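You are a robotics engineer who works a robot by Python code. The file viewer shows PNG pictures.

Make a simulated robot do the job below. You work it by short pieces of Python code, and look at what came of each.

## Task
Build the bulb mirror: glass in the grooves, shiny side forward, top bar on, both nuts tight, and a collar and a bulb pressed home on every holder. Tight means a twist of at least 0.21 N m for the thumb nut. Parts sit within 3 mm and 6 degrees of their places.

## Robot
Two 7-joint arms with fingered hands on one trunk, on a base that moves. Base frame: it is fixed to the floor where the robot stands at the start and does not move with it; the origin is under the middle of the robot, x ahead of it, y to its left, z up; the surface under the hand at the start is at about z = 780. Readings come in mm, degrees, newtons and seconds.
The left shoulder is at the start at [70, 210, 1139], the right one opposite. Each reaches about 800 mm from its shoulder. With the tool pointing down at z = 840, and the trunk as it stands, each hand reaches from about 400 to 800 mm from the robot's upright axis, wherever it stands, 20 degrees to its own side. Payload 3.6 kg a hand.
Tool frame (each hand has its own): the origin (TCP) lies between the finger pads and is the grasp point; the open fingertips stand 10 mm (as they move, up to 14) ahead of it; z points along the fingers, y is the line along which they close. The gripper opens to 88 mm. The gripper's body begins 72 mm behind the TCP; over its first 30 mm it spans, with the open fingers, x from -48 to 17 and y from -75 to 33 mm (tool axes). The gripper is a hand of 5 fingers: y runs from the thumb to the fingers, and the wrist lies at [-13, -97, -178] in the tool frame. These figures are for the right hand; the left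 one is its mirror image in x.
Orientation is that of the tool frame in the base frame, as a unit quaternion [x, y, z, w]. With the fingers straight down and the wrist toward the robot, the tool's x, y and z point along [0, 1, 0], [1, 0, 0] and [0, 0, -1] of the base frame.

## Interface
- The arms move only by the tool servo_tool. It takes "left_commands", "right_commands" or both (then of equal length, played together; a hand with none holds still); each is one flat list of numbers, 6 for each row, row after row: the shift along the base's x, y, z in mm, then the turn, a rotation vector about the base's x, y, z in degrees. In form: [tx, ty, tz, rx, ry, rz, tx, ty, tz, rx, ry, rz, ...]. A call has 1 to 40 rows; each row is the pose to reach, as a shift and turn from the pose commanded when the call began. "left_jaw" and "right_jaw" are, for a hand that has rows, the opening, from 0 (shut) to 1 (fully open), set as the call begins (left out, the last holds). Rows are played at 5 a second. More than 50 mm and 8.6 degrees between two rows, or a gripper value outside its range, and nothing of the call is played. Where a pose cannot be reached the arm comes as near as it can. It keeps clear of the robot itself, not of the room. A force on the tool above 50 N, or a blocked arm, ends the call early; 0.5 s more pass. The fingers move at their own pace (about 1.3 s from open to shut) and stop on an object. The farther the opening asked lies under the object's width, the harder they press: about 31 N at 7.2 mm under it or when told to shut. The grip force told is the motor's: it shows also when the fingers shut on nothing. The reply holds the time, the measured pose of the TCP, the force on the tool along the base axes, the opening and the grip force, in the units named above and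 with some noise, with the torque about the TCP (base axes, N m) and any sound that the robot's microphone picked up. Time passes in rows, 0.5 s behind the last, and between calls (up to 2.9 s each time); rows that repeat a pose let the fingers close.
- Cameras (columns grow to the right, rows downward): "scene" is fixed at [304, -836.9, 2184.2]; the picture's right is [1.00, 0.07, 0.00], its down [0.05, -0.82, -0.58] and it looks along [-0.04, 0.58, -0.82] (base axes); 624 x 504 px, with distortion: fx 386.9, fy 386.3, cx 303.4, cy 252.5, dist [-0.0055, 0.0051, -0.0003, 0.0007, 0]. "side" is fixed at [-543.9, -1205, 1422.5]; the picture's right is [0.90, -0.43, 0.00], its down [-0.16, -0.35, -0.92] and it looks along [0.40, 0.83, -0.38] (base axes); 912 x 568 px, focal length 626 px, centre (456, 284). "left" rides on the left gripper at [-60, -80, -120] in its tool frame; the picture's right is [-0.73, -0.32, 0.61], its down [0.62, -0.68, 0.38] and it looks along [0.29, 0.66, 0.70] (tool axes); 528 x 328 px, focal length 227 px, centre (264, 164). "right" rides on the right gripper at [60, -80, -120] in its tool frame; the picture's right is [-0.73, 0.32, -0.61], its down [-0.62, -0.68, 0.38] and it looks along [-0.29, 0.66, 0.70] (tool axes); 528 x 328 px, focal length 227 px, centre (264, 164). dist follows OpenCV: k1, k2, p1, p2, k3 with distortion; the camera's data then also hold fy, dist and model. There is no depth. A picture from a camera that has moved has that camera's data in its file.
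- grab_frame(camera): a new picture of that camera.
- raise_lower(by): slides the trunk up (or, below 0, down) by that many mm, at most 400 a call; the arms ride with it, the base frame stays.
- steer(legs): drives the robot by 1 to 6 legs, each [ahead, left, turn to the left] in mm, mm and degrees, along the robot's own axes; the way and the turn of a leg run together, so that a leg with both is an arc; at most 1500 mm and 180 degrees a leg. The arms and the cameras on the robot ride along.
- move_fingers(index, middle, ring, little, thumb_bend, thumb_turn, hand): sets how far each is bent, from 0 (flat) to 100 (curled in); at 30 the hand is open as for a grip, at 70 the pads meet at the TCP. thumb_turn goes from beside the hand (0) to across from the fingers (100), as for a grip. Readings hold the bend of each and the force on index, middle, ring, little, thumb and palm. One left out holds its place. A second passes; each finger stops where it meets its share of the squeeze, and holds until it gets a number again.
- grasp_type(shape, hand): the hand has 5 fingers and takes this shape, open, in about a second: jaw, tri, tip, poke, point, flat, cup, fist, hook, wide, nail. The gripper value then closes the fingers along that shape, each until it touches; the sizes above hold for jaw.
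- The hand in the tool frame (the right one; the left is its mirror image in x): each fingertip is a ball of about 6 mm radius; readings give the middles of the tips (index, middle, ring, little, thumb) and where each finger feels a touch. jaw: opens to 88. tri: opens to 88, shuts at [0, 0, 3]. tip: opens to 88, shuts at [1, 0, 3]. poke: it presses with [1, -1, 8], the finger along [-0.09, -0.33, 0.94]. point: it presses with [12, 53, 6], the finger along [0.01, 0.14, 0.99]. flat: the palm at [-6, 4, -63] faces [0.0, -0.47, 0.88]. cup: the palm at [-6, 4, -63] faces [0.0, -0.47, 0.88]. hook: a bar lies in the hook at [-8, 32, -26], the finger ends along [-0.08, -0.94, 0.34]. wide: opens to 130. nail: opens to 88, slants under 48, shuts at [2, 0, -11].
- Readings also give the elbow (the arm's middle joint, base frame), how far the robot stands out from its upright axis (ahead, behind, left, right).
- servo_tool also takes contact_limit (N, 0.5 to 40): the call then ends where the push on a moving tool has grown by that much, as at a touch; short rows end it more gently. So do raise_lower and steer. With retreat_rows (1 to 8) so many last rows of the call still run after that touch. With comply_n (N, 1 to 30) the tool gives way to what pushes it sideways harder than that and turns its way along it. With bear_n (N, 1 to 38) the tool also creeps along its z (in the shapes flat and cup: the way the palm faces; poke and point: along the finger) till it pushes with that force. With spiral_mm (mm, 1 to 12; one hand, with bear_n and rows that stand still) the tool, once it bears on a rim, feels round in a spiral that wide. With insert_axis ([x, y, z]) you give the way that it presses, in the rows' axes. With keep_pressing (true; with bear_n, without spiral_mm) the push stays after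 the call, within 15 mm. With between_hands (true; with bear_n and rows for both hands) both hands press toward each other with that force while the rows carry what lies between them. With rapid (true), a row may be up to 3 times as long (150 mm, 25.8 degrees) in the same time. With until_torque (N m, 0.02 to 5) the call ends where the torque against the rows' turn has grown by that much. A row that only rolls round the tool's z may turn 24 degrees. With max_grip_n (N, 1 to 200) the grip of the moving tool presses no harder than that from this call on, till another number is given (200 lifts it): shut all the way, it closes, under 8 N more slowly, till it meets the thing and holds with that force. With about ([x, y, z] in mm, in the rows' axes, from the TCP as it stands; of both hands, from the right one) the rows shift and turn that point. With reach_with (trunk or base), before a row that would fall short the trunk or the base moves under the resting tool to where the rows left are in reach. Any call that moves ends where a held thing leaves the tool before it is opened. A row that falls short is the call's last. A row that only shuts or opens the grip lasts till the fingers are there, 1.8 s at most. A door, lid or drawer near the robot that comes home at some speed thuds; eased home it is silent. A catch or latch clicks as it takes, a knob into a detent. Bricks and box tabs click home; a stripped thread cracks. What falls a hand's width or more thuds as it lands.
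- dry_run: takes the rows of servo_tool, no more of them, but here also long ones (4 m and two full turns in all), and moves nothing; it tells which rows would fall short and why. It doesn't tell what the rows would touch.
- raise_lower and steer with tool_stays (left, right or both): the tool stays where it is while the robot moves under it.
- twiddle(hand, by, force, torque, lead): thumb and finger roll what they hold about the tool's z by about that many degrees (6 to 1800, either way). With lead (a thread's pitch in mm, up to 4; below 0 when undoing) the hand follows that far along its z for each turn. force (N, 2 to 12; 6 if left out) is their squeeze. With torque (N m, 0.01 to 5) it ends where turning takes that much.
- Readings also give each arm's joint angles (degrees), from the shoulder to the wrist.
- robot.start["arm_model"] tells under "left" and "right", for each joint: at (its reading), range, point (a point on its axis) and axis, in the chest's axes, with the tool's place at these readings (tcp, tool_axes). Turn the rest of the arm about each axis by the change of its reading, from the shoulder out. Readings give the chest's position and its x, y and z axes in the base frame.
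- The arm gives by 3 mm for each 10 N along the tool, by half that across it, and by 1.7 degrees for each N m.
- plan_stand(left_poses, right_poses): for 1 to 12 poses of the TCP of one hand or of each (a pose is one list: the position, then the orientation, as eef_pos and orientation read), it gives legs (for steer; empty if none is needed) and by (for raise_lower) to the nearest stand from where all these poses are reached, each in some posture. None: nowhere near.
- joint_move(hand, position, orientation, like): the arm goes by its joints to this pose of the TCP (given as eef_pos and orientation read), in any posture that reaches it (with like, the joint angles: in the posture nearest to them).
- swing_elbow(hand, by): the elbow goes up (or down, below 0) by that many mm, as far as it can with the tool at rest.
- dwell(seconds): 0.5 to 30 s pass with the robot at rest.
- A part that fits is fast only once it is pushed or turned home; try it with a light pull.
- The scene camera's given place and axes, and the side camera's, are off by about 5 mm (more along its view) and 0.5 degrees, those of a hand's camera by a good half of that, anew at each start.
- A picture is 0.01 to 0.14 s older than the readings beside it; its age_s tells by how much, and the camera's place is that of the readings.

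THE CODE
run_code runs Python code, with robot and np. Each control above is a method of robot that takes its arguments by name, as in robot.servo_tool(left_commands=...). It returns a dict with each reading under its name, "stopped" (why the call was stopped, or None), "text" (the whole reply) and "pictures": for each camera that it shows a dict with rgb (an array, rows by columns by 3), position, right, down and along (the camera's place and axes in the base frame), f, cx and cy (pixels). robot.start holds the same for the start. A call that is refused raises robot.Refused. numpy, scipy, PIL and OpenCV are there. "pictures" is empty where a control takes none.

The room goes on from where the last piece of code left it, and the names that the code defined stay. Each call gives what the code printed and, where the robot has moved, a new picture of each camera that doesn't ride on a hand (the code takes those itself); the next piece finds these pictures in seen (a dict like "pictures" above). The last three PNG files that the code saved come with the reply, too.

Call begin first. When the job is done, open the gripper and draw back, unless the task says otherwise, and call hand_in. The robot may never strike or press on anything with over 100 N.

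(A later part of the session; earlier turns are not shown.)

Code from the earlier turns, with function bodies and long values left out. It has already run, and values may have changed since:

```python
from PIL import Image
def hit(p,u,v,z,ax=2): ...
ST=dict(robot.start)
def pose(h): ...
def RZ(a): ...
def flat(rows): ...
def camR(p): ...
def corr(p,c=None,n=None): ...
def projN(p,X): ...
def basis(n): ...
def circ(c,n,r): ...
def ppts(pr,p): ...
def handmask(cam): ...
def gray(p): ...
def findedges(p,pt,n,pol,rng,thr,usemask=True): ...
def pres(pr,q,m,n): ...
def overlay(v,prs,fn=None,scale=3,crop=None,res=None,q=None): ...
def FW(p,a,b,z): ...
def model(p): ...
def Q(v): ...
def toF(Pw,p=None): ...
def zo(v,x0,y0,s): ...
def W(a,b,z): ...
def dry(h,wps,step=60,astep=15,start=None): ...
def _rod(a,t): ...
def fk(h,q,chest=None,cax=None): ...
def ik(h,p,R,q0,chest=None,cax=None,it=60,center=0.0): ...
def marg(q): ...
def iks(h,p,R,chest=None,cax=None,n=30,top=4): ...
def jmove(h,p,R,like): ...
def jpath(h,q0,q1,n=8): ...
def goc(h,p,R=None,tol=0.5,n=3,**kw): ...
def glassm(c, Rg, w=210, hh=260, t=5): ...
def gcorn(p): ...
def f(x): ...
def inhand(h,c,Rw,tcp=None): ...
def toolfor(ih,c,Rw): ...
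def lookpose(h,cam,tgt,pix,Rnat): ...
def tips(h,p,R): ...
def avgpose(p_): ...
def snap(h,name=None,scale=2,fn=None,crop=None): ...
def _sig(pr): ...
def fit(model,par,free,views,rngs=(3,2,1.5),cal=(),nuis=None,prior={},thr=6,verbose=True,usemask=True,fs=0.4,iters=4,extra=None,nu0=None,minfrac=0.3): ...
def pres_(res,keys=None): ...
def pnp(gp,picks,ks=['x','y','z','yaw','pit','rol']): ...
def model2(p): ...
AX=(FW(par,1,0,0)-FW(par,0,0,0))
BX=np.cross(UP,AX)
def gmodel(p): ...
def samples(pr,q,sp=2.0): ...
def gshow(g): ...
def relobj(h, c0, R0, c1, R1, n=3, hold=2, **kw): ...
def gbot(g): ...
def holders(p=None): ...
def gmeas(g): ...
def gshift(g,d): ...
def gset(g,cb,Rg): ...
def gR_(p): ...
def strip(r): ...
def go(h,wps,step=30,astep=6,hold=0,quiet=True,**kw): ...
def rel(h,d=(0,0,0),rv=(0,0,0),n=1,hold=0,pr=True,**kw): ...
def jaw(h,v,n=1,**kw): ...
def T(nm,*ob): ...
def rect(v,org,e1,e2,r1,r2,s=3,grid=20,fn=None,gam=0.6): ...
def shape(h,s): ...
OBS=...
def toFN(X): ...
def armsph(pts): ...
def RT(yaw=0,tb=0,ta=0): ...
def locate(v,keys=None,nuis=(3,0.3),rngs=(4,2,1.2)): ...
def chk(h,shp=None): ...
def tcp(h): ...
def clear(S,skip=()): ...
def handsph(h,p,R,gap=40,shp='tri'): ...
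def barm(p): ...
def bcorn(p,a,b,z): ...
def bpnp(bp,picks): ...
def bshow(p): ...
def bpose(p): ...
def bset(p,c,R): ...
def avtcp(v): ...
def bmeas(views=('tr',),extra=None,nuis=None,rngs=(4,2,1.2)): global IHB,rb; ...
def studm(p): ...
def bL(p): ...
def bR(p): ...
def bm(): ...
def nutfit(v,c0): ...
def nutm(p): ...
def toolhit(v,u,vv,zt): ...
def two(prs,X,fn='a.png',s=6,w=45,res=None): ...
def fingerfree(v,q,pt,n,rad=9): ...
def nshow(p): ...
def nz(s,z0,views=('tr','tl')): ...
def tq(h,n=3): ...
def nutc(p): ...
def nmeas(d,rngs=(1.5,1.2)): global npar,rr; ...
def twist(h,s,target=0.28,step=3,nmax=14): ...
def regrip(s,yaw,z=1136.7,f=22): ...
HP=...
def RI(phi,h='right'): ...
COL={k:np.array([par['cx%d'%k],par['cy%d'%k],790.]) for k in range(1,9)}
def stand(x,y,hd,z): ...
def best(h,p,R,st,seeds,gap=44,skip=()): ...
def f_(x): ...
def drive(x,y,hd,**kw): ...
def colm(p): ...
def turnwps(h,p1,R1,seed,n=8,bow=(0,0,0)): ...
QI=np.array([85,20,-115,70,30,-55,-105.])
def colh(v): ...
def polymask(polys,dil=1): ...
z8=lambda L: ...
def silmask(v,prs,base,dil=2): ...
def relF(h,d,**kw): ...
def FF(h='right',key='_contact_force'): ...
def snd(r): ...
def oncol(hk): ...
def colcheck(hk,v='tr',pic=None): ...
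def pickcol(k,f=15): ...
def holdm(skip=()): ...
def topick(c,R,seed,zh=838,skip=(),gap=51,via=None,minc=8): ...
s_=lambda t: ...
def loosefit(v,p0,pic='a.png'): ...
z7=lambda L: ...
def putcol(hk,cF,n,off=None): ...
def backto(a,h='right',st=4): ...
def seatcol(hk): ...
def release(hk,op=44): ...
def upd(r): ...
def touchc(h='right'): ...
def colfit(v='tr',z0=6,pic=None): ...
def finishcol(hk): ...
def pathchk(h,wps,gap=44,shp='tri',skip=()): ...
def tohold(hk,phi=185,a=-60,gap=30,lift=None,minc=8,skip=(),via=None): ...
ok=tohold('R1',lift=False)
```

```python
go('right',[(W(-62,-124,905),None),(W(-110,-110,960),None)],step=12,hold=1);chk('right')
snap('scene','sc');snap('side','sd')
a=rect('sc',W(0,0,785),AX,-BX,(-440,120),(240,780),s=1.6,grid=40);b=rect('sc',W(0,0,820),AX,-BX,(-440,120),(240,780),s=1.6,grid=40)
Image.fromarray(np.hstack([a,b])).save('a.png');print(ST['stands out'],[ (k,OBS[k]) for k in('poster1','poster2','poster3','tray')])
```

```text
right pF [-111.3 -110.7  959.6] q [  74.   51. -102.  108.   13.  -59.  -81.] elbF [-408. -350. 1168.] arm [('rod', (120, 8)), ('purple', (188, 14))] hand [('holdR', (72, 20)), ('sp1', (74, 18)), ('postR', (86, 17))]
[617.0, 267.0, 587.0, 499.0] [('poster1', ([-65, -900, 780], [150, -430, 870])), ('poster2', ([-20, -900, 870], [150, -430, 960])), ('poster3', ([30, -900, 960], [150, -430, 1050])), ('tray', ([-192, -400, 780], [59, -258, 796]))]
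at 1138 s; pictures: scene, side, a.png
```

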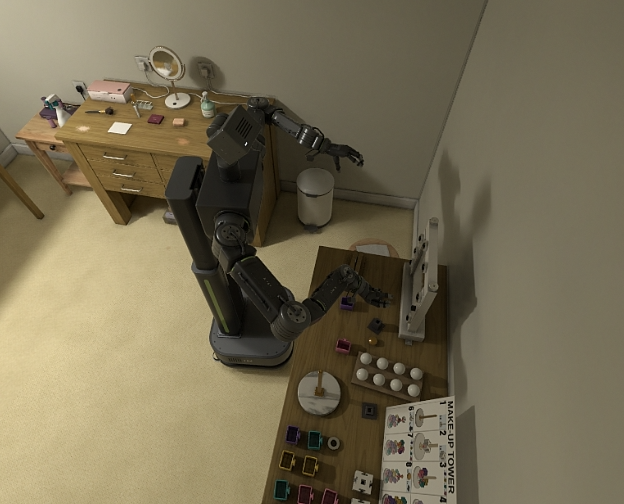

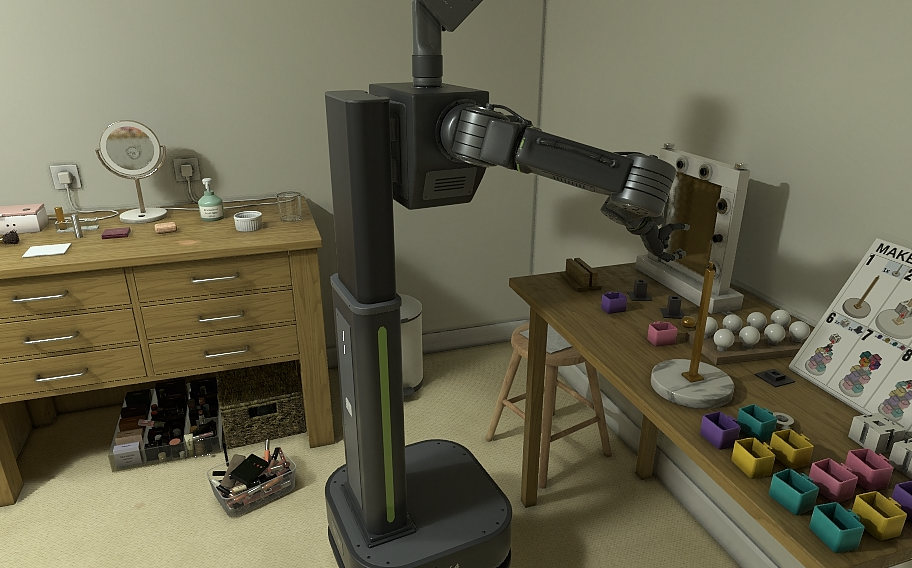

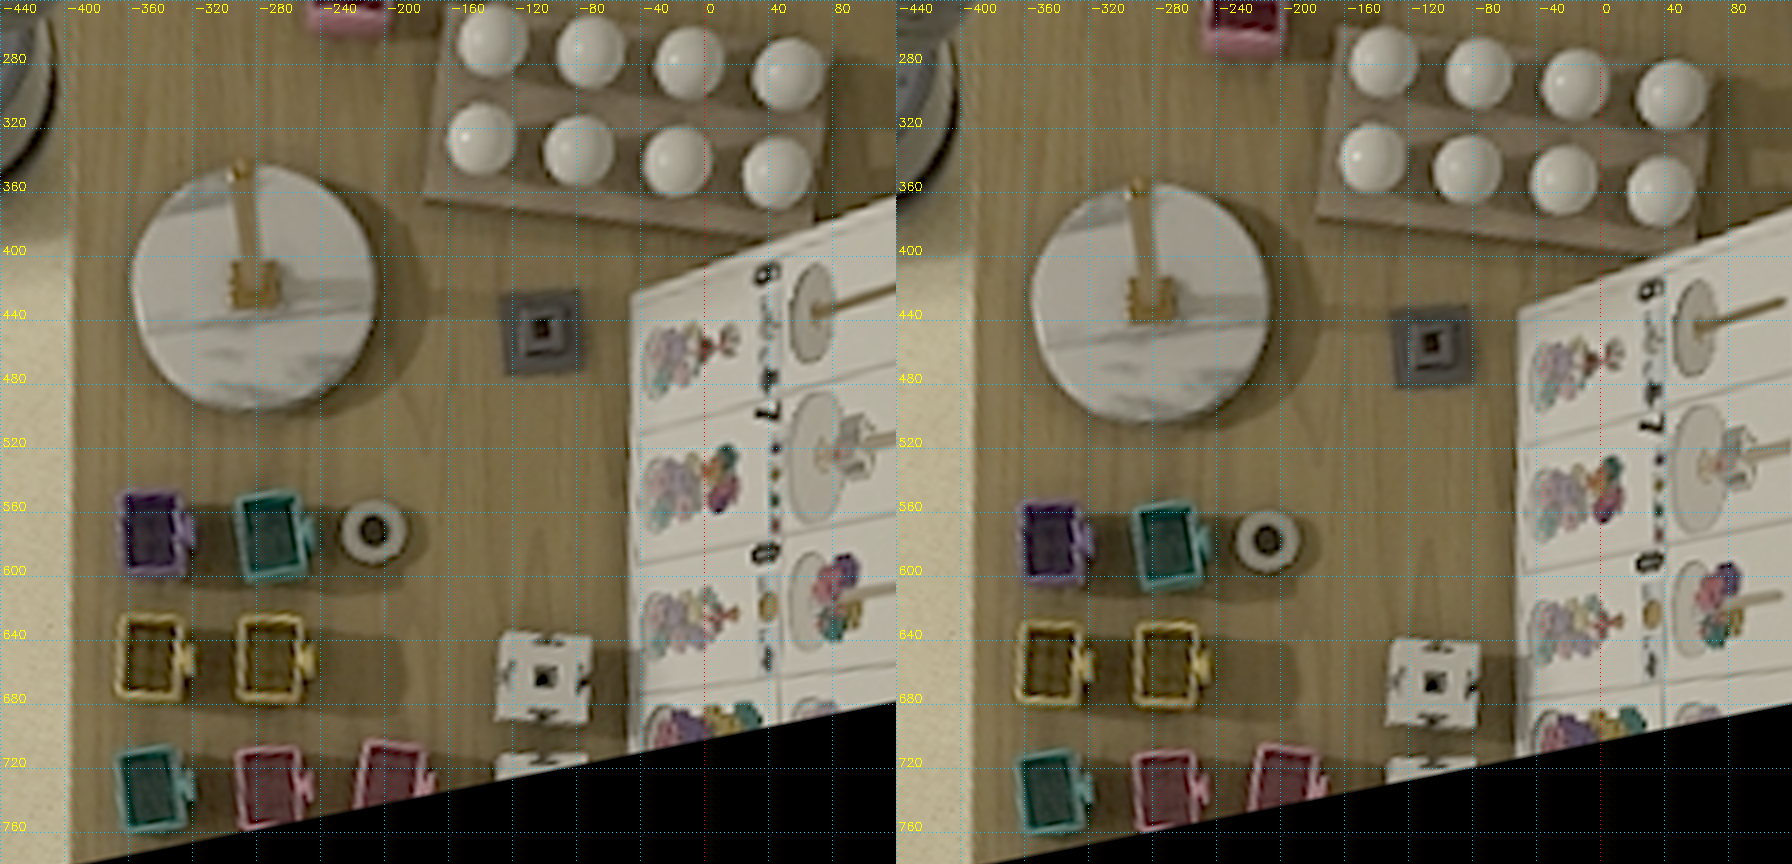

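```python
OBS['teal']=([-311,-616,780],[-257,-559,822]);OBS['boxes']=([-385,-900,780],[-257,-559,822]);OBS['boxes2']=([-260,-900,780],[-180,-705,822]);OBS['white']=([-152,-900,780],[-85,-636,840]);OBS['sp3']=([-148,-484,780],[-92,-426,812])
c=COL[8];print(toF(c))
for yaw in(55,65,75,85): print(yaw,clear(handsph('right',np.array([c[0],c[1],790.]),RT(yaw),51),('table','col8')))
res=[]
seeds=[[70,35,-110,100,40,-35,35],[60,60,-110,100,20,-30,60]]
for x in(-160,-100,-40):
  for y in(-200,-350,-500,-650):
    for hd in(-8,15):
        st=stand(x,y,hd,1230);o=[best('right',p_,RT(70),st,seeds) for p_ in(np.array([c[0],c[1],790.]),np.array([c[0],c[1],900.]))]
        if all(o): res.append((min(o[0][1],o[1][1]),x,y,hd,[(k[2][0],k[2][1][0]) for k in o],o[0][3].tolist(),o[0][4].tolist()))
for r_ in sorted(res,reverse=True)[:14]: print(r_)
```

```text
[-223.8 -578.5  790. ]
55 [('teal', (3, 16)), ('boxes', (3, 16)), ('tbase', (29, 18))]
65 [('teal', (9, 16)), ('boxes', (9, 16)), ('tbase', (25, 18))]
75 [('teal', (15, 16)), ('boxes', (15, 16)), ('tbase', (23, 18))]
85 [('teal', (22, 16)), ('boxes', (22, 16)), ('tbase', (23, 18))]
(42.23175734929134, -160, -650, 15, [('boxes', 96), ('rod', 201)], [66.0, 38.0, -104.0, 87.0, 57.0, -25.0, 19.0], [-320.0, -914.0, 1118.0])
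(41.734012364529164, -160, -500, -8, [('boxes', 96), ('rod', 201)], [67.0, 25.0, -102.0, 69.0, 102.0, -29.0, -39.0], [-432.0, -849.0, 1110.0])
(39.09624677328736, -100, -500, -8, [('boxes', 96), ('rod', 201)], [68.0, 33.0, -108.0, 87.0, 83.0, -24.0, -18.0], [-387.0, -879.0, 1120.0])
(36.470142323207995, -40, -650, -8, [('boxes', 96), ('rod', 201)], [61.0, 17.0, -104.0, 93.0, 44.0, -36.0, 24.0], [-297.0, -940.0, 1078.0])
(34.89341705160819, -100, -650, -8, [('boxes', 96), ('rod', 201)], [64.0, 12.0, -104.0, 79.0, 62.0, -31.0, 7.0], [-344.0, -921.0, 1090.0])
(33.62296255677377, -100, -350, 15, [('boxes', 96), ('rod', 201)], [64.0, 80.0, -113.0, 96.0, -42.0, 17.0, 100.0], [-402.0, -791.0, 1185.0])
(33.494964963016166, -40, -200, -8, [('boxes', 96), ('rod', 201)], [69.0, 62.0, -112.0, 73.0, -35.0, 40.0, 82.0], [-465.0, -688.0, 1161.0])
(32.151227092829714, -160, -350, 15, [('boxes', 96), ('rod', 201)], [69.0, 71.0, -115.0, 82.0, -33.0, 23.0, 95.0], [-428.0, -769.0, 1175.0])
(30.922840890430848, -40, -200, 15, [('boxes', 96), ('rod', 201)], [50.0, 91.0, -108.0, 83.0, -8.0, 35.0, 57.0], [-410.0, -665.0, 1209.0])
(30.285718221180545, -100, -200, -8, [('boxes', 96), ('rod', 201)], [70.0, 50.0, -113.0, 55.0, -28.0, 47.0, 79.0], [-477.0, -657.0, 1145.0])
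(29.01387964155319, -100, -650, 15, [('boxes', 96), ('rod', 201)], [60.0, 42.0, -101.0, 100.0, 38.0, -31.0, 35.0], [-273.0, -931.0, 1105.0])
(28.963231226391144, -160, -350, -8, [('boxes', 96), ('rod', 201)], [74.0, 35.0, -118.0, 61.0, -34.0, 33.0, 98.0], [-464.0, -751.0, 1146.0])
(28.636214845231784, -160, -200, 15, [('boxes', 96), ('rod', 201)], [58.0, 73.0, -108.0, 54.0, -13.0, 48.0, 69.0], [-460.0, -628.0, 1160.0])
(28.37317120788984, -40, -500, -8, [('boxes', 96), ('rod', 201)], [65.0, 40.0, -109.0, 101.0, 60.0, -25.0, 3.0], [-350.0, -903.0, 1117.0])
at 1138 s; pictures: none, as the robot has not moved
```

```python
def drivechk(legs,n=8):
    x0,y0,h0=ST['robot x, y, heading'];S={}
    for h in('left','right'):
        p,R=pose(h);pts=fk(h,ST[h+'_joint angles'])[2];shp=ST[h+'_shape'] if ST[h+'_shape'] in('jaw','tri','tip') else 'jaw'
        A=np.vstack([handsph(h,p,R,ST[h+'_finger_gap'],shp),armsph(pts)]);A[:,:3]=RZ(-h0).apply(A[:,:3]-[x0,y0,0]);S[h]=A
    prev=np.array([x0,y0,h0]);out={h:[] for h in S}
    for L in legs:
        for t in np.linspace(0,1,n+1)[1:]:
            x,y,hd=prev*(1-t)+np.array(L)*t
            for h in S:
                A=S[h].copy();A[:,:3]=RZ(hd).apply(A[:,:3])+[x,y,0];c_=clear(A)[0];out[h].append((c_[1][0],c_[0],round(x),round(y)))
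        prev=np.array(L,float)
    print({h:min(o) for h,o in out.items()});return min(min(o)[0] for o in out.values())
wps=turnwps('right',W(-250,-190,940),RT(5),np.array([55,78,-102,120,20,-55,85.]))
if pathchk('right',wps,gap=51)>20: go('right',wps,step=30,astep=6,hold=1);chk('right')
drivechk([(-260,40,-8),(-300,-500,-8),(-200,-520,-8)])
```

```text
q1 [ 72.  77. -94. 126.  37. -57.  70.] 0.0
path hand (73, 'sp1', 18, [-116.0, -113.0, 959.0]) arm (117, 'rod', 8) margin 14 q end [ 58.  77. -79. 126.  38. -59.  67.]
right pF [-249.8 -189.2  939.9] q [ 43.  75. -62. 126.  38. -63.  62.] elbF [-522. -437. 1165.] arm [('rod', (138, 11)), ('pink', (258, 14))] hand [('pink', (112, 23)), ('sp1', (130, 20)), ('bulb1', (134, 23))]
{'left': (146, 'rod', -200, -520), 'right': (109, 'boxes', -275, -505)}
at 1145 s; pictures: scene, side
```

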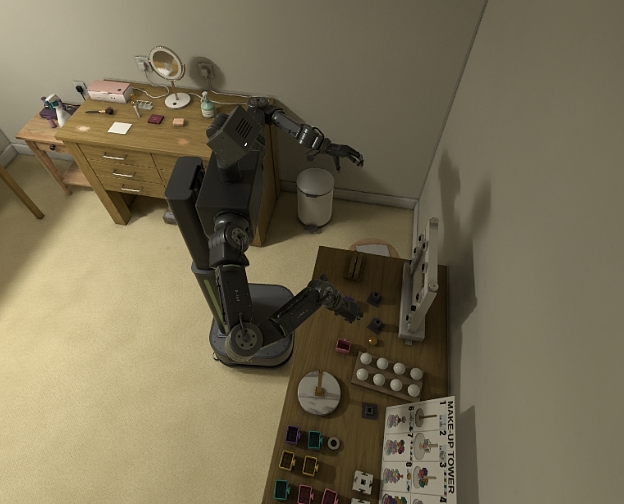

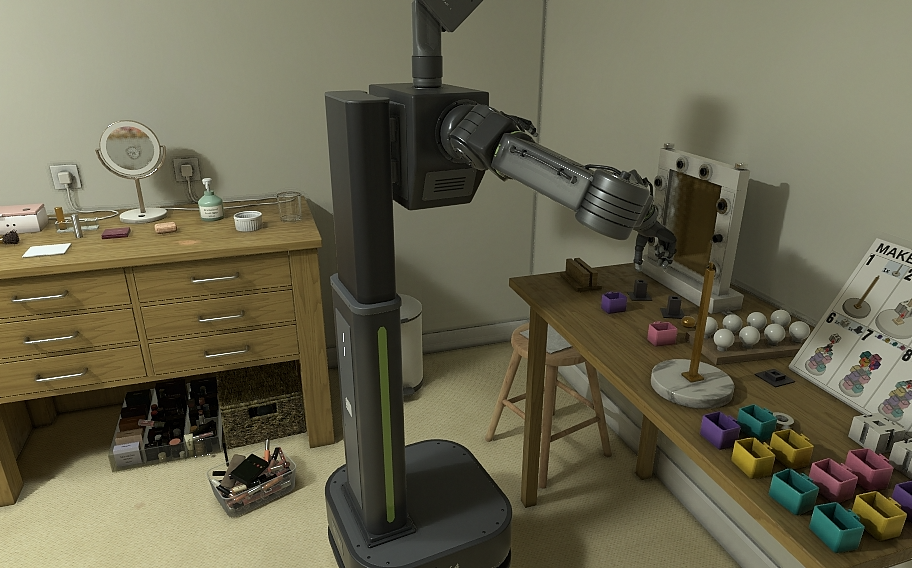

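```python
if drivechk([(-250,-10,-4),(-305,-480,-8)])>70:
    r=drive(-250,-10,-4)
    if not r['stopped']: r=drive(-305,-480,-8)
chk('right');chk('left')
snap('right','tr',fn='a.png');snap('left','tl',fn='b.png')
```

```text
{'left': (199, 'rod', -305, -480), 'right': (88, 'rod', -264, -128)}
base [-242.0, -12.6, -3.6] None []
base [-305.0, -476.0, -8.0] None []
right pF [-464.4 -823.6  940.7] q [ 43.  75. -62. 126.  38. -63.  62.] elbF [ -769. -1028.  1167.] arm [('boxes', (297, 14)), ('table', (323, 14))] hand [('boxes', (119, 20)), ('table', (153, 20)), ('boxes2', (200, 19))]
left pF [-462.  -264.3 1118.9] q [-46.  79.  44. 144.  33. -39.  58.] elbF [-854.  -12. 1192.] arm [('rod', (383, 14)), ('table', (437, 14))] hand [('rod', (206, 20)), ('table', (316, 17)), ('tbase', (318, 17))]
at 1150 s; pictures: scene, side, a.png, b.png
```

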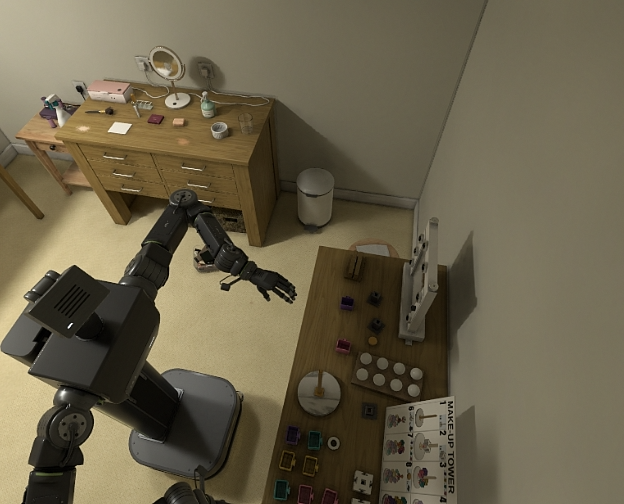

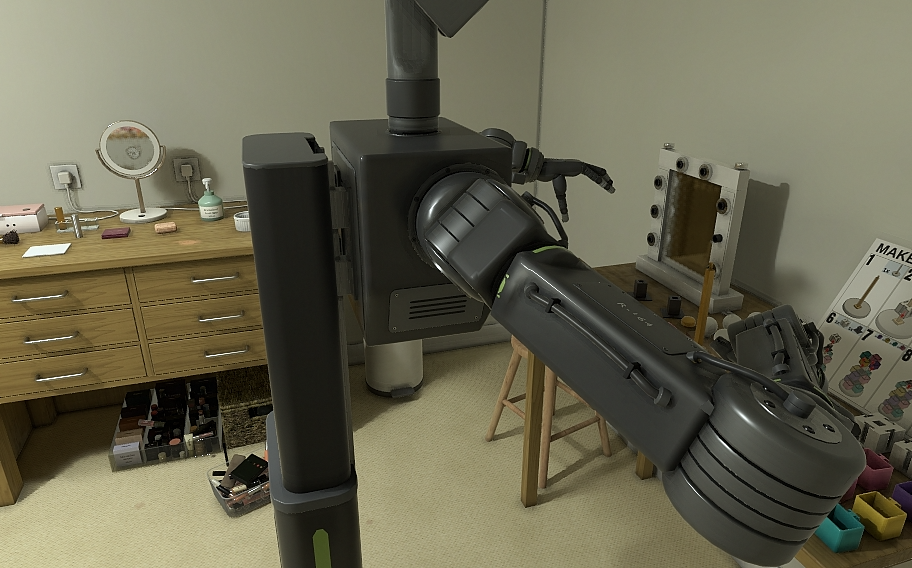

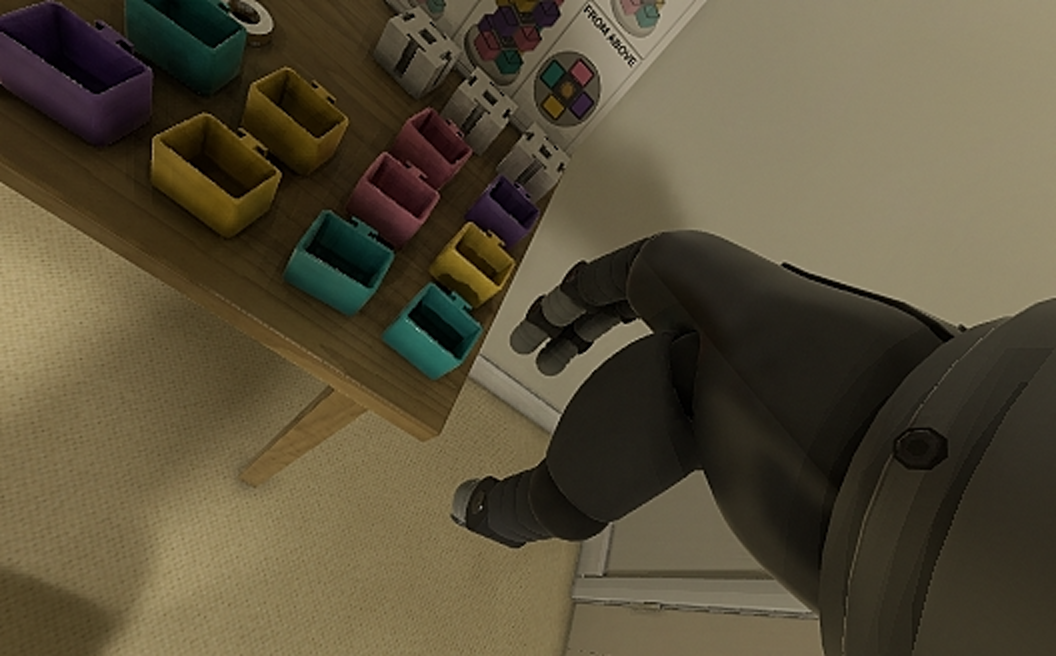

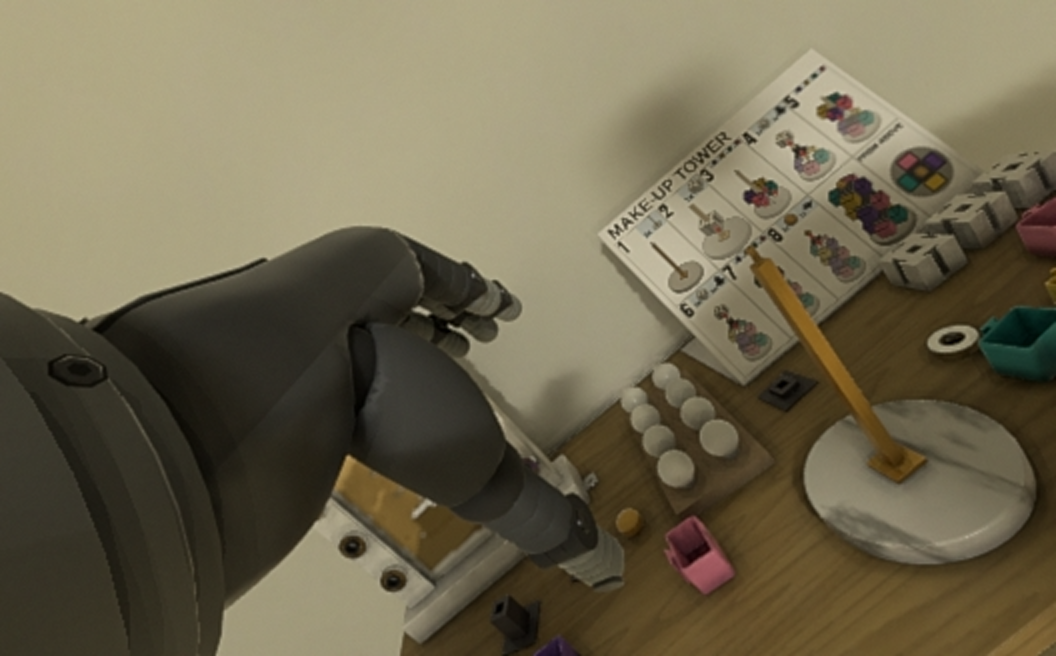

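```python
leg=hit(Q('tr'),124,239,0);print('leg foot',leg,toF(leg))
if drivechk([(-160,-500,-8)])>70: drive(-160,-500,-8)
c=toF(COL[8]);chk('right')
wps=[(W(-260,-680,930),RT(40)),(W(c[0],c[1],900),RT(72))]
print(pathchk('right',wps,gap=51));dry('right',wps+[(W(c[0],c[1],789),None)],step=30,astep=8);
```

```text
leg foot [ 220.8 -838.1    0. ] [-343.5 -818.2    0. ]
{'left': (164, 'rod', -178, -497), 'right': (109, 'boxes', -251, -485)}
base [-164.2, -496.7, -7.9] None []
right pF [-316.5 -828.   940.1] q [ 43.  75. -62. 126.  38. -63.  62.] elbF [ -621. -1032.  1165.] arm [('boxes', (248, 14)), ('boxes2', (284, 14))] hand [('boxes', (109, 20)), ('boxes2', (112, 20)), ('table', (150, 20))]
path hand (73, 'teal', 17, [-224.0, -578.0, 900.0]) arm (201, 'poster2', 14) margin 19 q end [ 64.  31. -78.  82.  85. -51. -29.]
73
15 ['every row is in reach']
at 1152 s; pictures: scene, side
```

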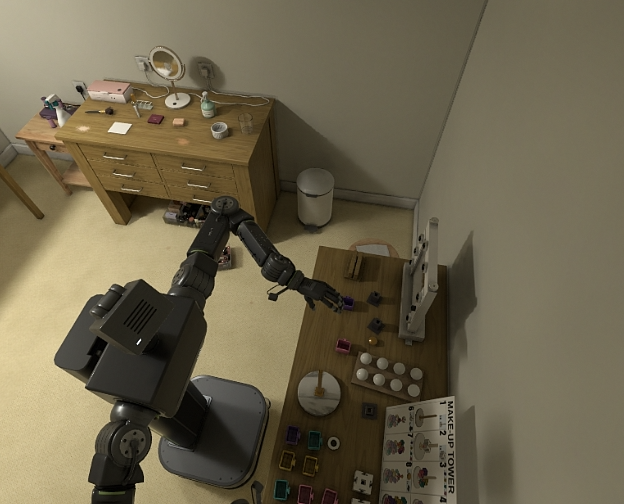

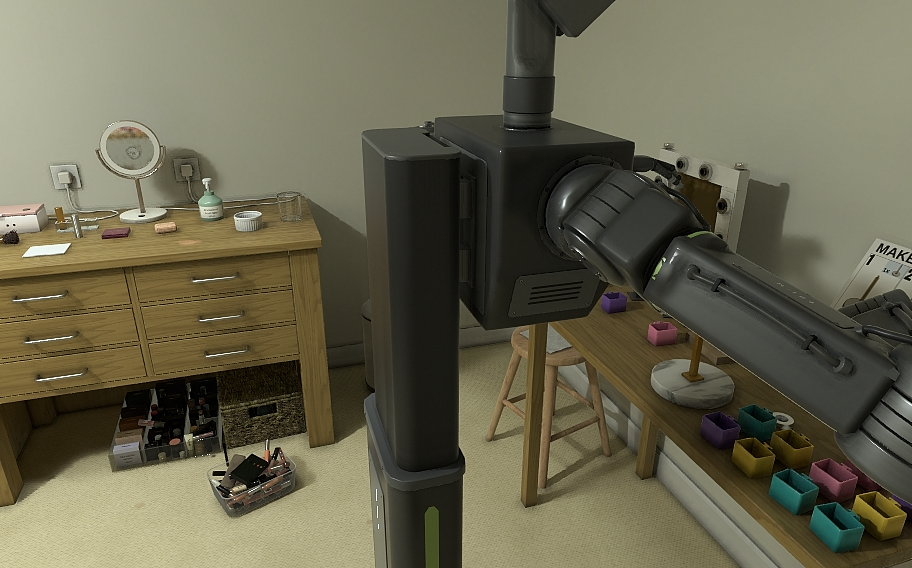

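```python
r=go('right',wps,step=25,astep=6,hold=1);chk('right')
if not(r['stopped'] or strip(r)): go('right',(W(c[0],c[1],850),None),step=15,hold=2);chk('right')
snap('right','tr',fn='a.png')
a=rect('tr',W(0,0,790),AX,-BX,(-320,-170),(510,650),s=4);b=rect('tr',W(0,0,820),AX,-BX,(-320,-170),(510,650),s=4)
Image.fromarray(np.hstack([a,b])).save('b.png')
```

```text
right pF [-223.4 -576.5  899.6] q [ 60.  30. -72.  82.  81. -55. -29.] elbF [-456. -873. 1099.] arm [('rod', (200, 14)), ('poster2', (203, 14))] hand [('teal', (73, 17)), ('boxes', (73, 17)), ('tbase', (96, 20))]
right pF [-225.1 -580.5  849.7] q [ 55.  28. -72.  77.  80. -51. -34.] elbF [-464. -863. 1078.] arm [('boxes', (158, 14)), ('boxes2', (160, 14))] hand [('teal', (28, 17)), ('boxes', (28, 17)), ('col8', (53, 23))]
at 1158 s; pictures: scene, side, a.png, b.png
```

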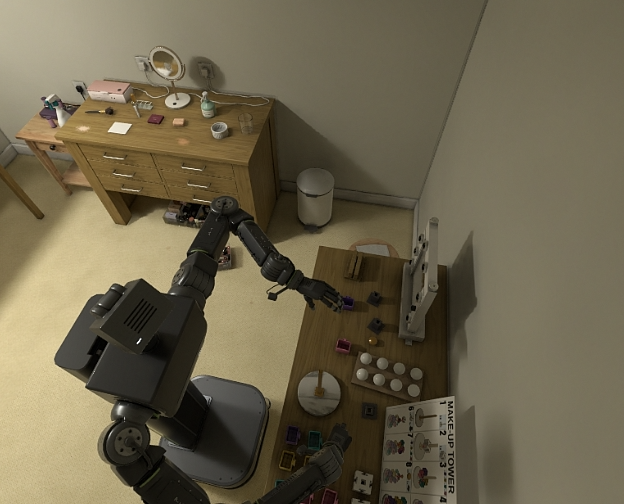

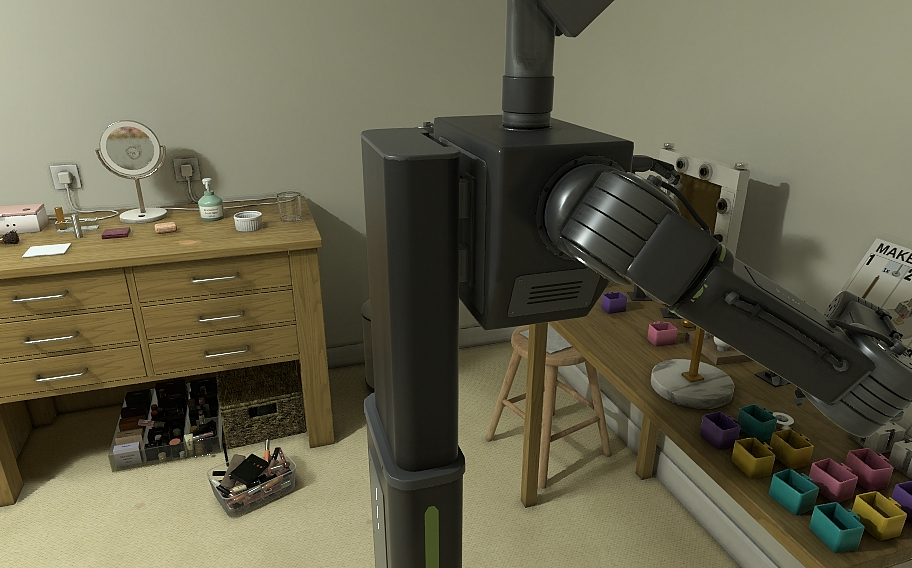

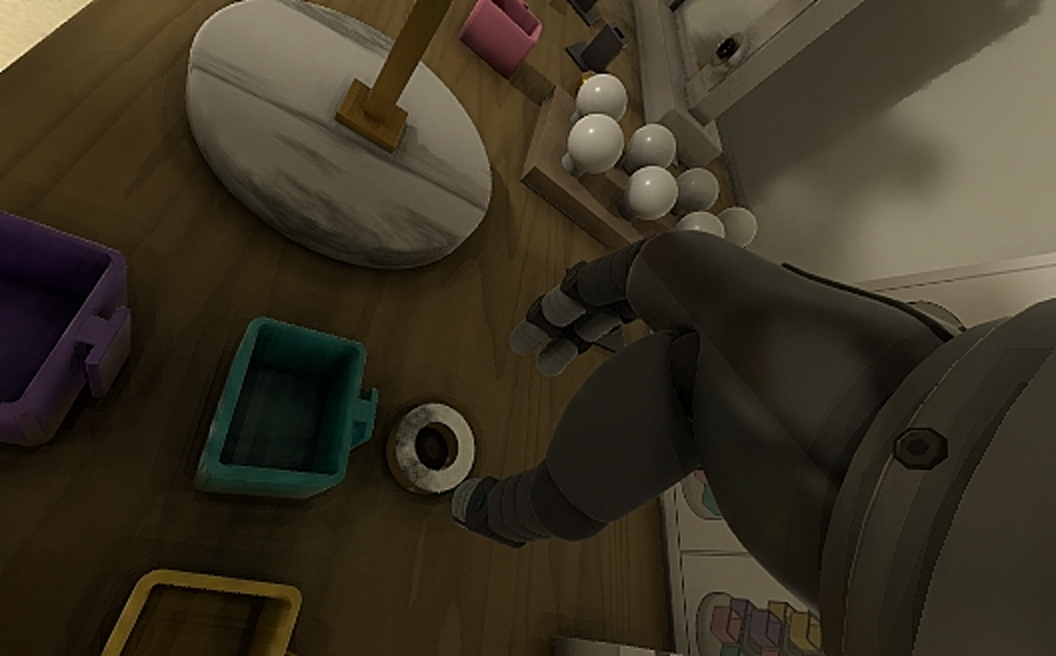

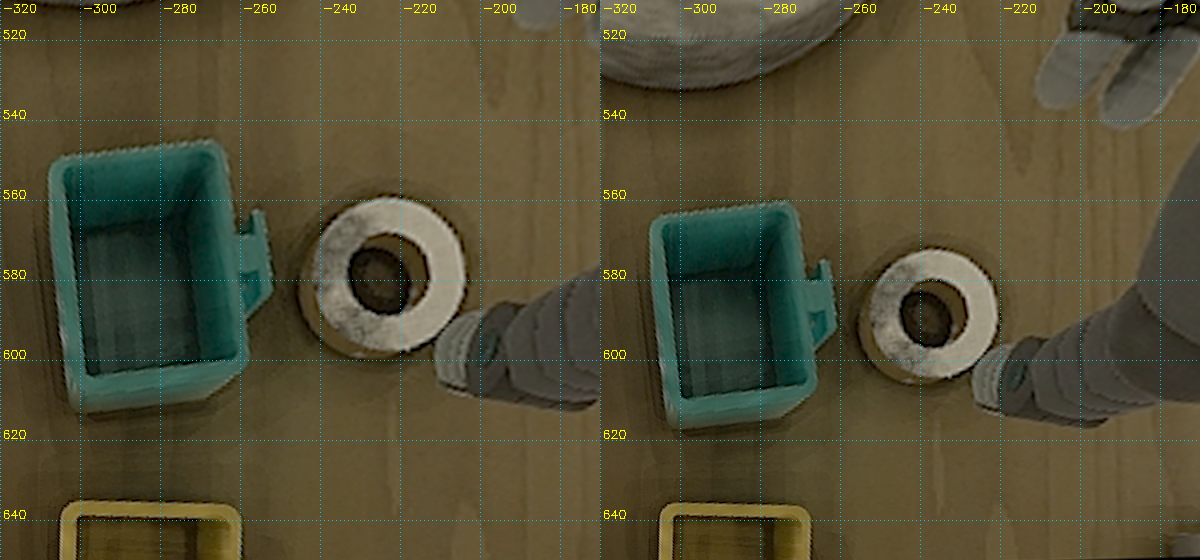

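```python
go('right',(W(c[0],c[1],838),None),step=15,hold=1)
ok=pickcol(8);print(ok)
if ok:
    go('right',[(W(c[0],c[1],900),None)],step=20,hold=1);chk('right')
snap('right','tr',fn='a.png')
```

```text
collar 8 [-222.8 -578.2  790. ] moved [1.1 0.1 0. ] n 95
touch z 790.2 True [None, [-11.0, 31.2, 9.6], None, None, None]
jaw 0.0 gap 32.2 grip 11.0 F [0.13, 0.09, -0.08] T [0.02, 0.02, 0.01] tips [[7.2, 21.6, 2.2], [-7.3, 21.6, 3.1], [-21.1, -5.0, -51.7], [-29.7, -6.1, -55.9], [-0.5, -22.3, 1.7]] ff [5.5, 4.3, 0.1, 0.0, 9.4, 0.0] touch [[7.3, 18.0, 3.3], [-5.9, 16.7, 3.0], None, None, [0.9, -20.1, 1.9]] None []
gap 31.7 [5.5, 4.4, 0.1, 0.0, 9.3, 0.1]
True
right pF [-223.3 -578.2  899.3] q [ 59.  30. -71.  82.  80. -55. -30.] elbF [-457. -871. 1098.] arm [('rod', (201, 14)), ('poster2', (202, 14))] hand [('teal', (73, 17)), ('boxes', (73, 17)), ('white', (97, 17))]
at 1168 s; pictures: scene, side, a.png
```

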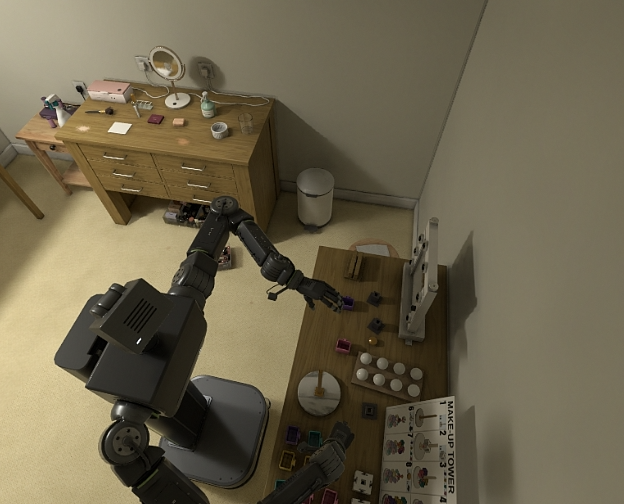

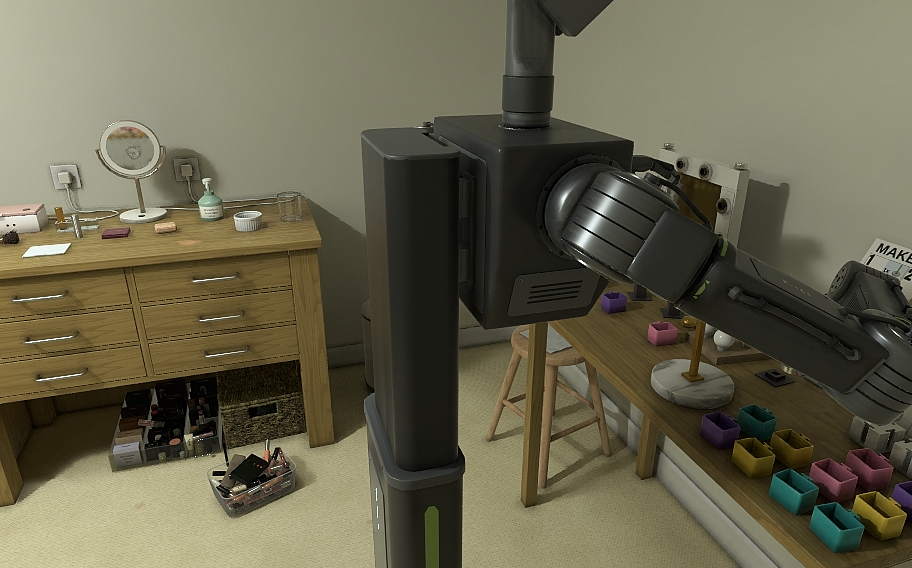

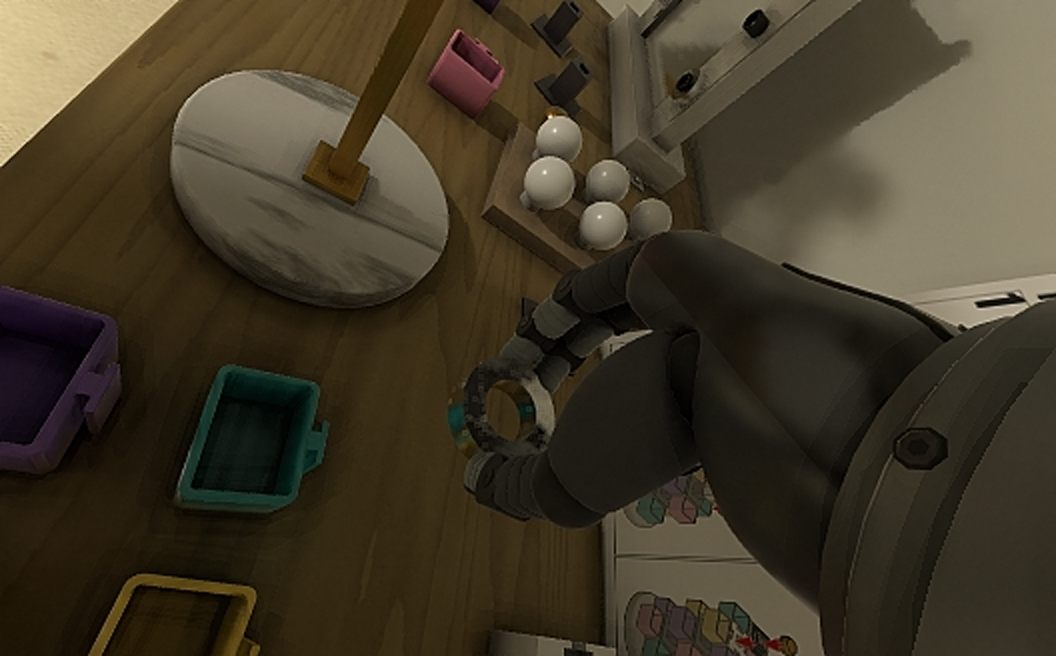

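```python
wps=[(W(-260,-680,930),RT(40)),(W(-316,-828,940),RT(0))]
if pathchk('right',wps,gap=30)>40:
    r=go('right',wps,step=25,astep=6,hold=1);chk('right')
    legs=[(-305,-480,-8),(-250,-10,-4),(-63,61,0)]
    if drivechk(legs,n=14)>70:
        for L in legs:
            r=drive(*L)
            if r['stopped']: break
chk('right');chk('left');print(ST['right_finger forces'],ST['right_touch'])
```

```text
path hand (76, 'teal', 17, [-229.0, -595.0, 904.0]) arm (210, 'boxes', 14) margin 19 q end [ 49.  77. -69. 125.  40. -57.  60.]
right pF [-316.  -828.8  941.7] q [ 41.  76. -60. 126.  39. -59.  59.] elbF [ -629. -1034.  1170.] arm [('boxes', (250, 14)), ('boxes2', (286, 14))] hand [('boxes', (111, 23)), ('boxes2', (116, 23)), ('table', (152, 23))]
{'left': (162, 'rod', -194, -493), 'right': (97, 'rod', -183, 15)}
base [-303.7, -482.1, -8.2] None []
base [-252.4, -7.1, -4.1] None []
base [-61.5, 60.2, 0.1] None []
right pF [-251.9 -191.3  939.6] q [ 41.  76. -60. 126.  40. -59.  58.] elbF [-531. -441. 1170.] arm [('rod', (139, 11)), ('pink', (259, 14))] hand [('pink', (112, 23)), ('purple', (136, 20)), ('sp1', (137, 20))]
left pF [-330.2  362.8 1116. ] q [-46.  79.  44. 144.  32. -39.  58.] elbF [-756.  555. 1193.] arm [('table', (432, 14)), ('stand', (452, 14))] hand [('bar', (322, 19)), ('stand', (328, 17)), ('nutL', (334, 19))]
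[6.0, 4.2, 0.0, 0.1, 9.4, 0.1] [[5.4, 18.0, 2.7], [-6.3, 16.9, 2.8], None, None, [1.6, -18.3, 2.0]]
at 1180 s; pictures: scene, side
```

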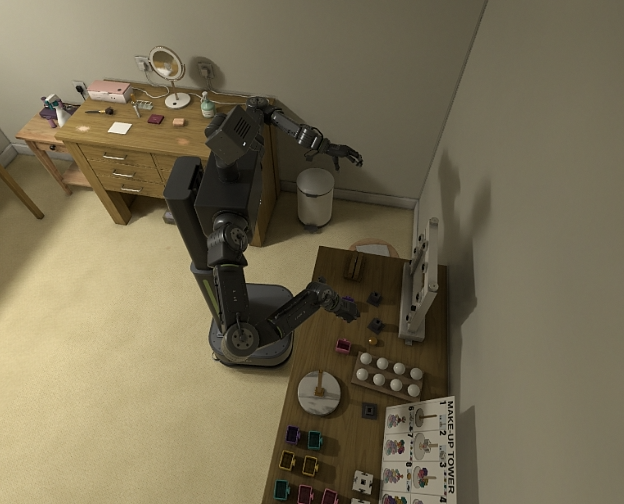

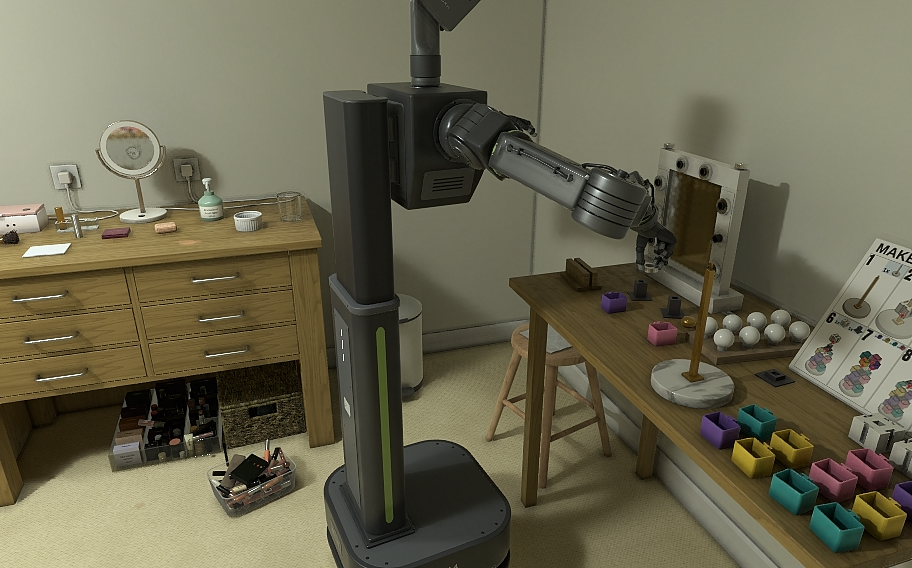

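```python
ok=tohold('R2',lift=False);print(ok)
if ok: snap('right','tr');cF,n=colfit(pic='a.png')
```

```text
q1 [  77.   48. -107.  108.   13.  -60.  -77.] 0.0
path hand (76, 'holdR', 20, [-115.0, -100.0, 960.0]) arm (126, 'rod', 8) margin 16 q end [  81.   47. -112.  108.   14.  -59.  -74.]
right pF [-114.7  -99.1  962.5] q [ 70.  49. -98. 108.  13. -62. -83.] elbF [-408. -346. 1158.] arm [('rod', (117, 8)), ('purple', (188, 14))] hand [('holdR', (75, 20)), ('sp1', (87, 18)), ('postR', (89, 20))]
path hand (20, 'holdR', 20, [-60.0, -125.0, 959.0]) arm (114, 'rod', 8) margin 23 q end [ 72.  48. -98.  96.  17. -51. -87.]
right pF [ -59.9 -124.5  957.8] q [  73.   48. -100.   96.   17.  -50.  -86.] elbF [-403. -337. 1165.] arm [('rod', (117, 8)), ('holdR', (160, 14))] hand [('holdR', (20, 23)), ('postR', (34, 23)), ('glass', (49, 23))]
True
inliers 83 touch [ 0.4  0.  18.9] {'x': (1.28, 0.21), 'y': (0.24, 0.34), 'z': (5.62, 0.49), 'rx': (0.1, 0.71), 'ry': (-0.02, 0.69)}
{'da': (-0.68, 0.25), 'db': (2.56, 0.18), 'dz': (0.21, 0.14)}
[('R1', 38), ('R1m', 13), ('R2', 15), ('R3', 16), ('L2', 18)]
collar back centre F [ -48.5 -127.8  957.2] normal deg [-0.   0.2]
at 1189 s; pictures: scene, side, a.png
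```

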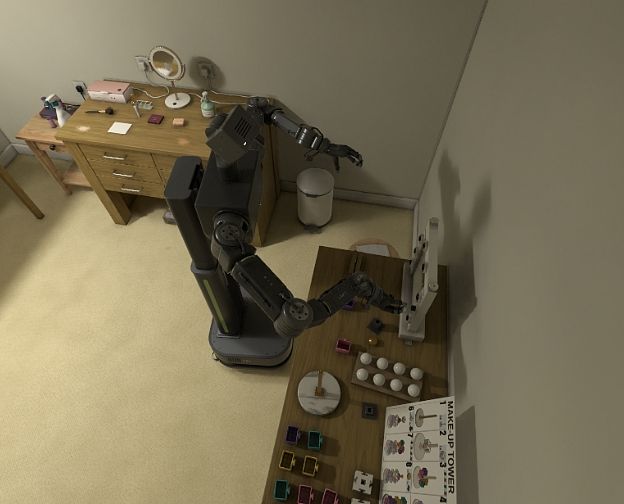

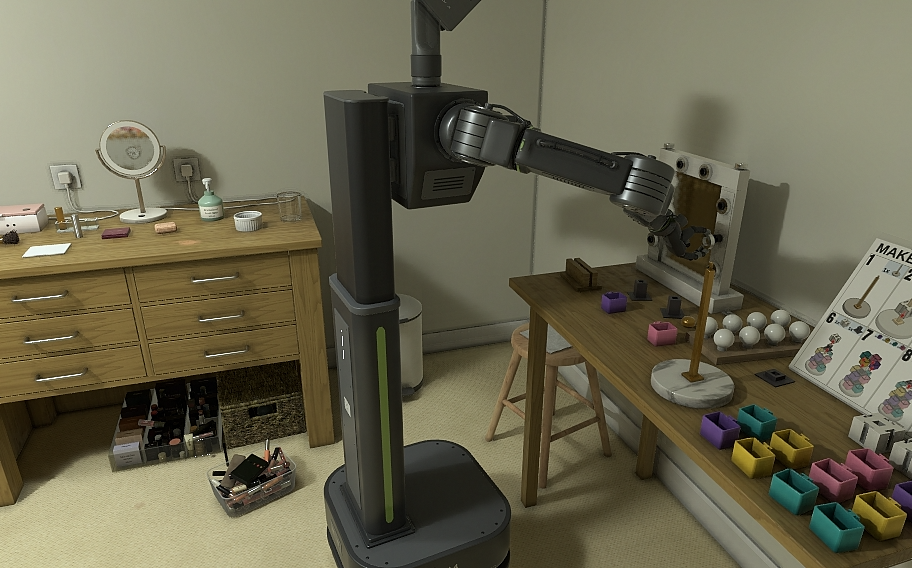

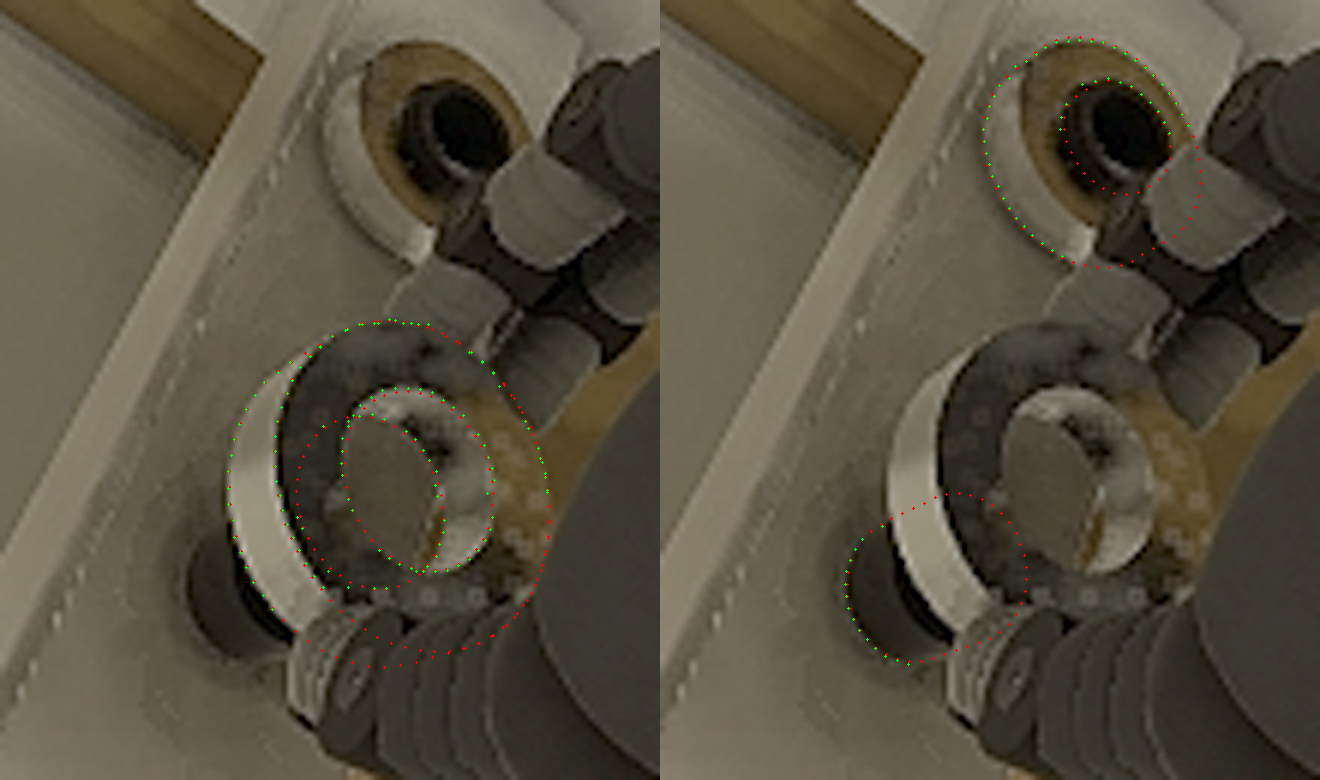

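```python
finishcol('R2')
```

```text
!! stopped in row 21 (right hand): the force on the tool changed by as much as was asked; the commanded pose now lies on the row's line, as far along as the tool got []
stop at [ -27.3 -123.1  960.7] collar back -16.0 depth 14.5 [-0.4 -0.3 -0.3] [8.1, 5.1, 0.0, 0.0, 12.8, 0.0]
True
jaw 0.5 gap 43.1 grip 0.0 F [-0.24, -0.02, -0.22] T [-0.02, -0.01, 0.01] tips [[8.7, 27.3, 3.3], [-6.9, 27.7, 2.7], [-22.1, -5.6, -46.6], [-31.2, -6.3, -53.3], [-0.2, -27.9, 1.8]] ff [0.0, 0.0, 0.1, 0.1, 0.1, 0.0] touch None None []
jaw 0.2159090909090909 gap 16.6 grip 0.0 F [-0.06, -0.04, 0.03] T [-0.01, -0.02, 0.0] tips [[7.2, 14.8, 3.6], [-8.5, 14.9, 3.2], [-21.4, -6.4, -45.7], [-30.5, -7.2, -51.4], [0.3, -15.4, 2.8]] ff [0.0, 0.0, 0.0, 0.0, 0.0, 0.0] touch None None []
  !! stopped in row 8 (right hand): the force on the tool changed by as much as was asked; the commanded pose now lies on the row's line, as far along as the tool got []
seat [ -36.5 -124.3  959.9] [-4.6  0.9 -0.5] [4.2, 0.0, 0.0, 0.0, 0.0, 0.1] [[6.8, 15.7, 10.7], None, None, None, None]
jaw 0.58 gap 51.9 grip 0.0 F [0.07, -0.07, 0.01] T [-0.02, -0.01, 0.01] tips [[7.8, 31.0, 2.7], [-6.5, 30.6, 2.6], [-21.4, -6.4, -45.7], [-30.5, -7.2, -51.4], [-0.1, -31.8, 3.2]] ff [0.0, 0.0, 0.0, 0.0, 0.0, 0.1] touch None None []
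{'da': (-0.58, 0.55), 'db': (1.62, 0.29), 'dz': (-0.27, 0.32), 's': (0.24, 0.51), 'tb': (-0.78, 0.91), 'tz': (0.01, 0.9)}
right pF [ -54.3 -124.4  961. ] q [ 73.  47. -99.  95.  18. -50. -87.] elbF [-400. -336. 1165.] arm [('rod', (117, 8)), ('holdR', (153, 14))] hand [('holdR', (14, 23)), ('postR', (28, 23)), ('glass', (43, 23))]
at 1207 s; pictures: scene, side, b.png, a.png
```

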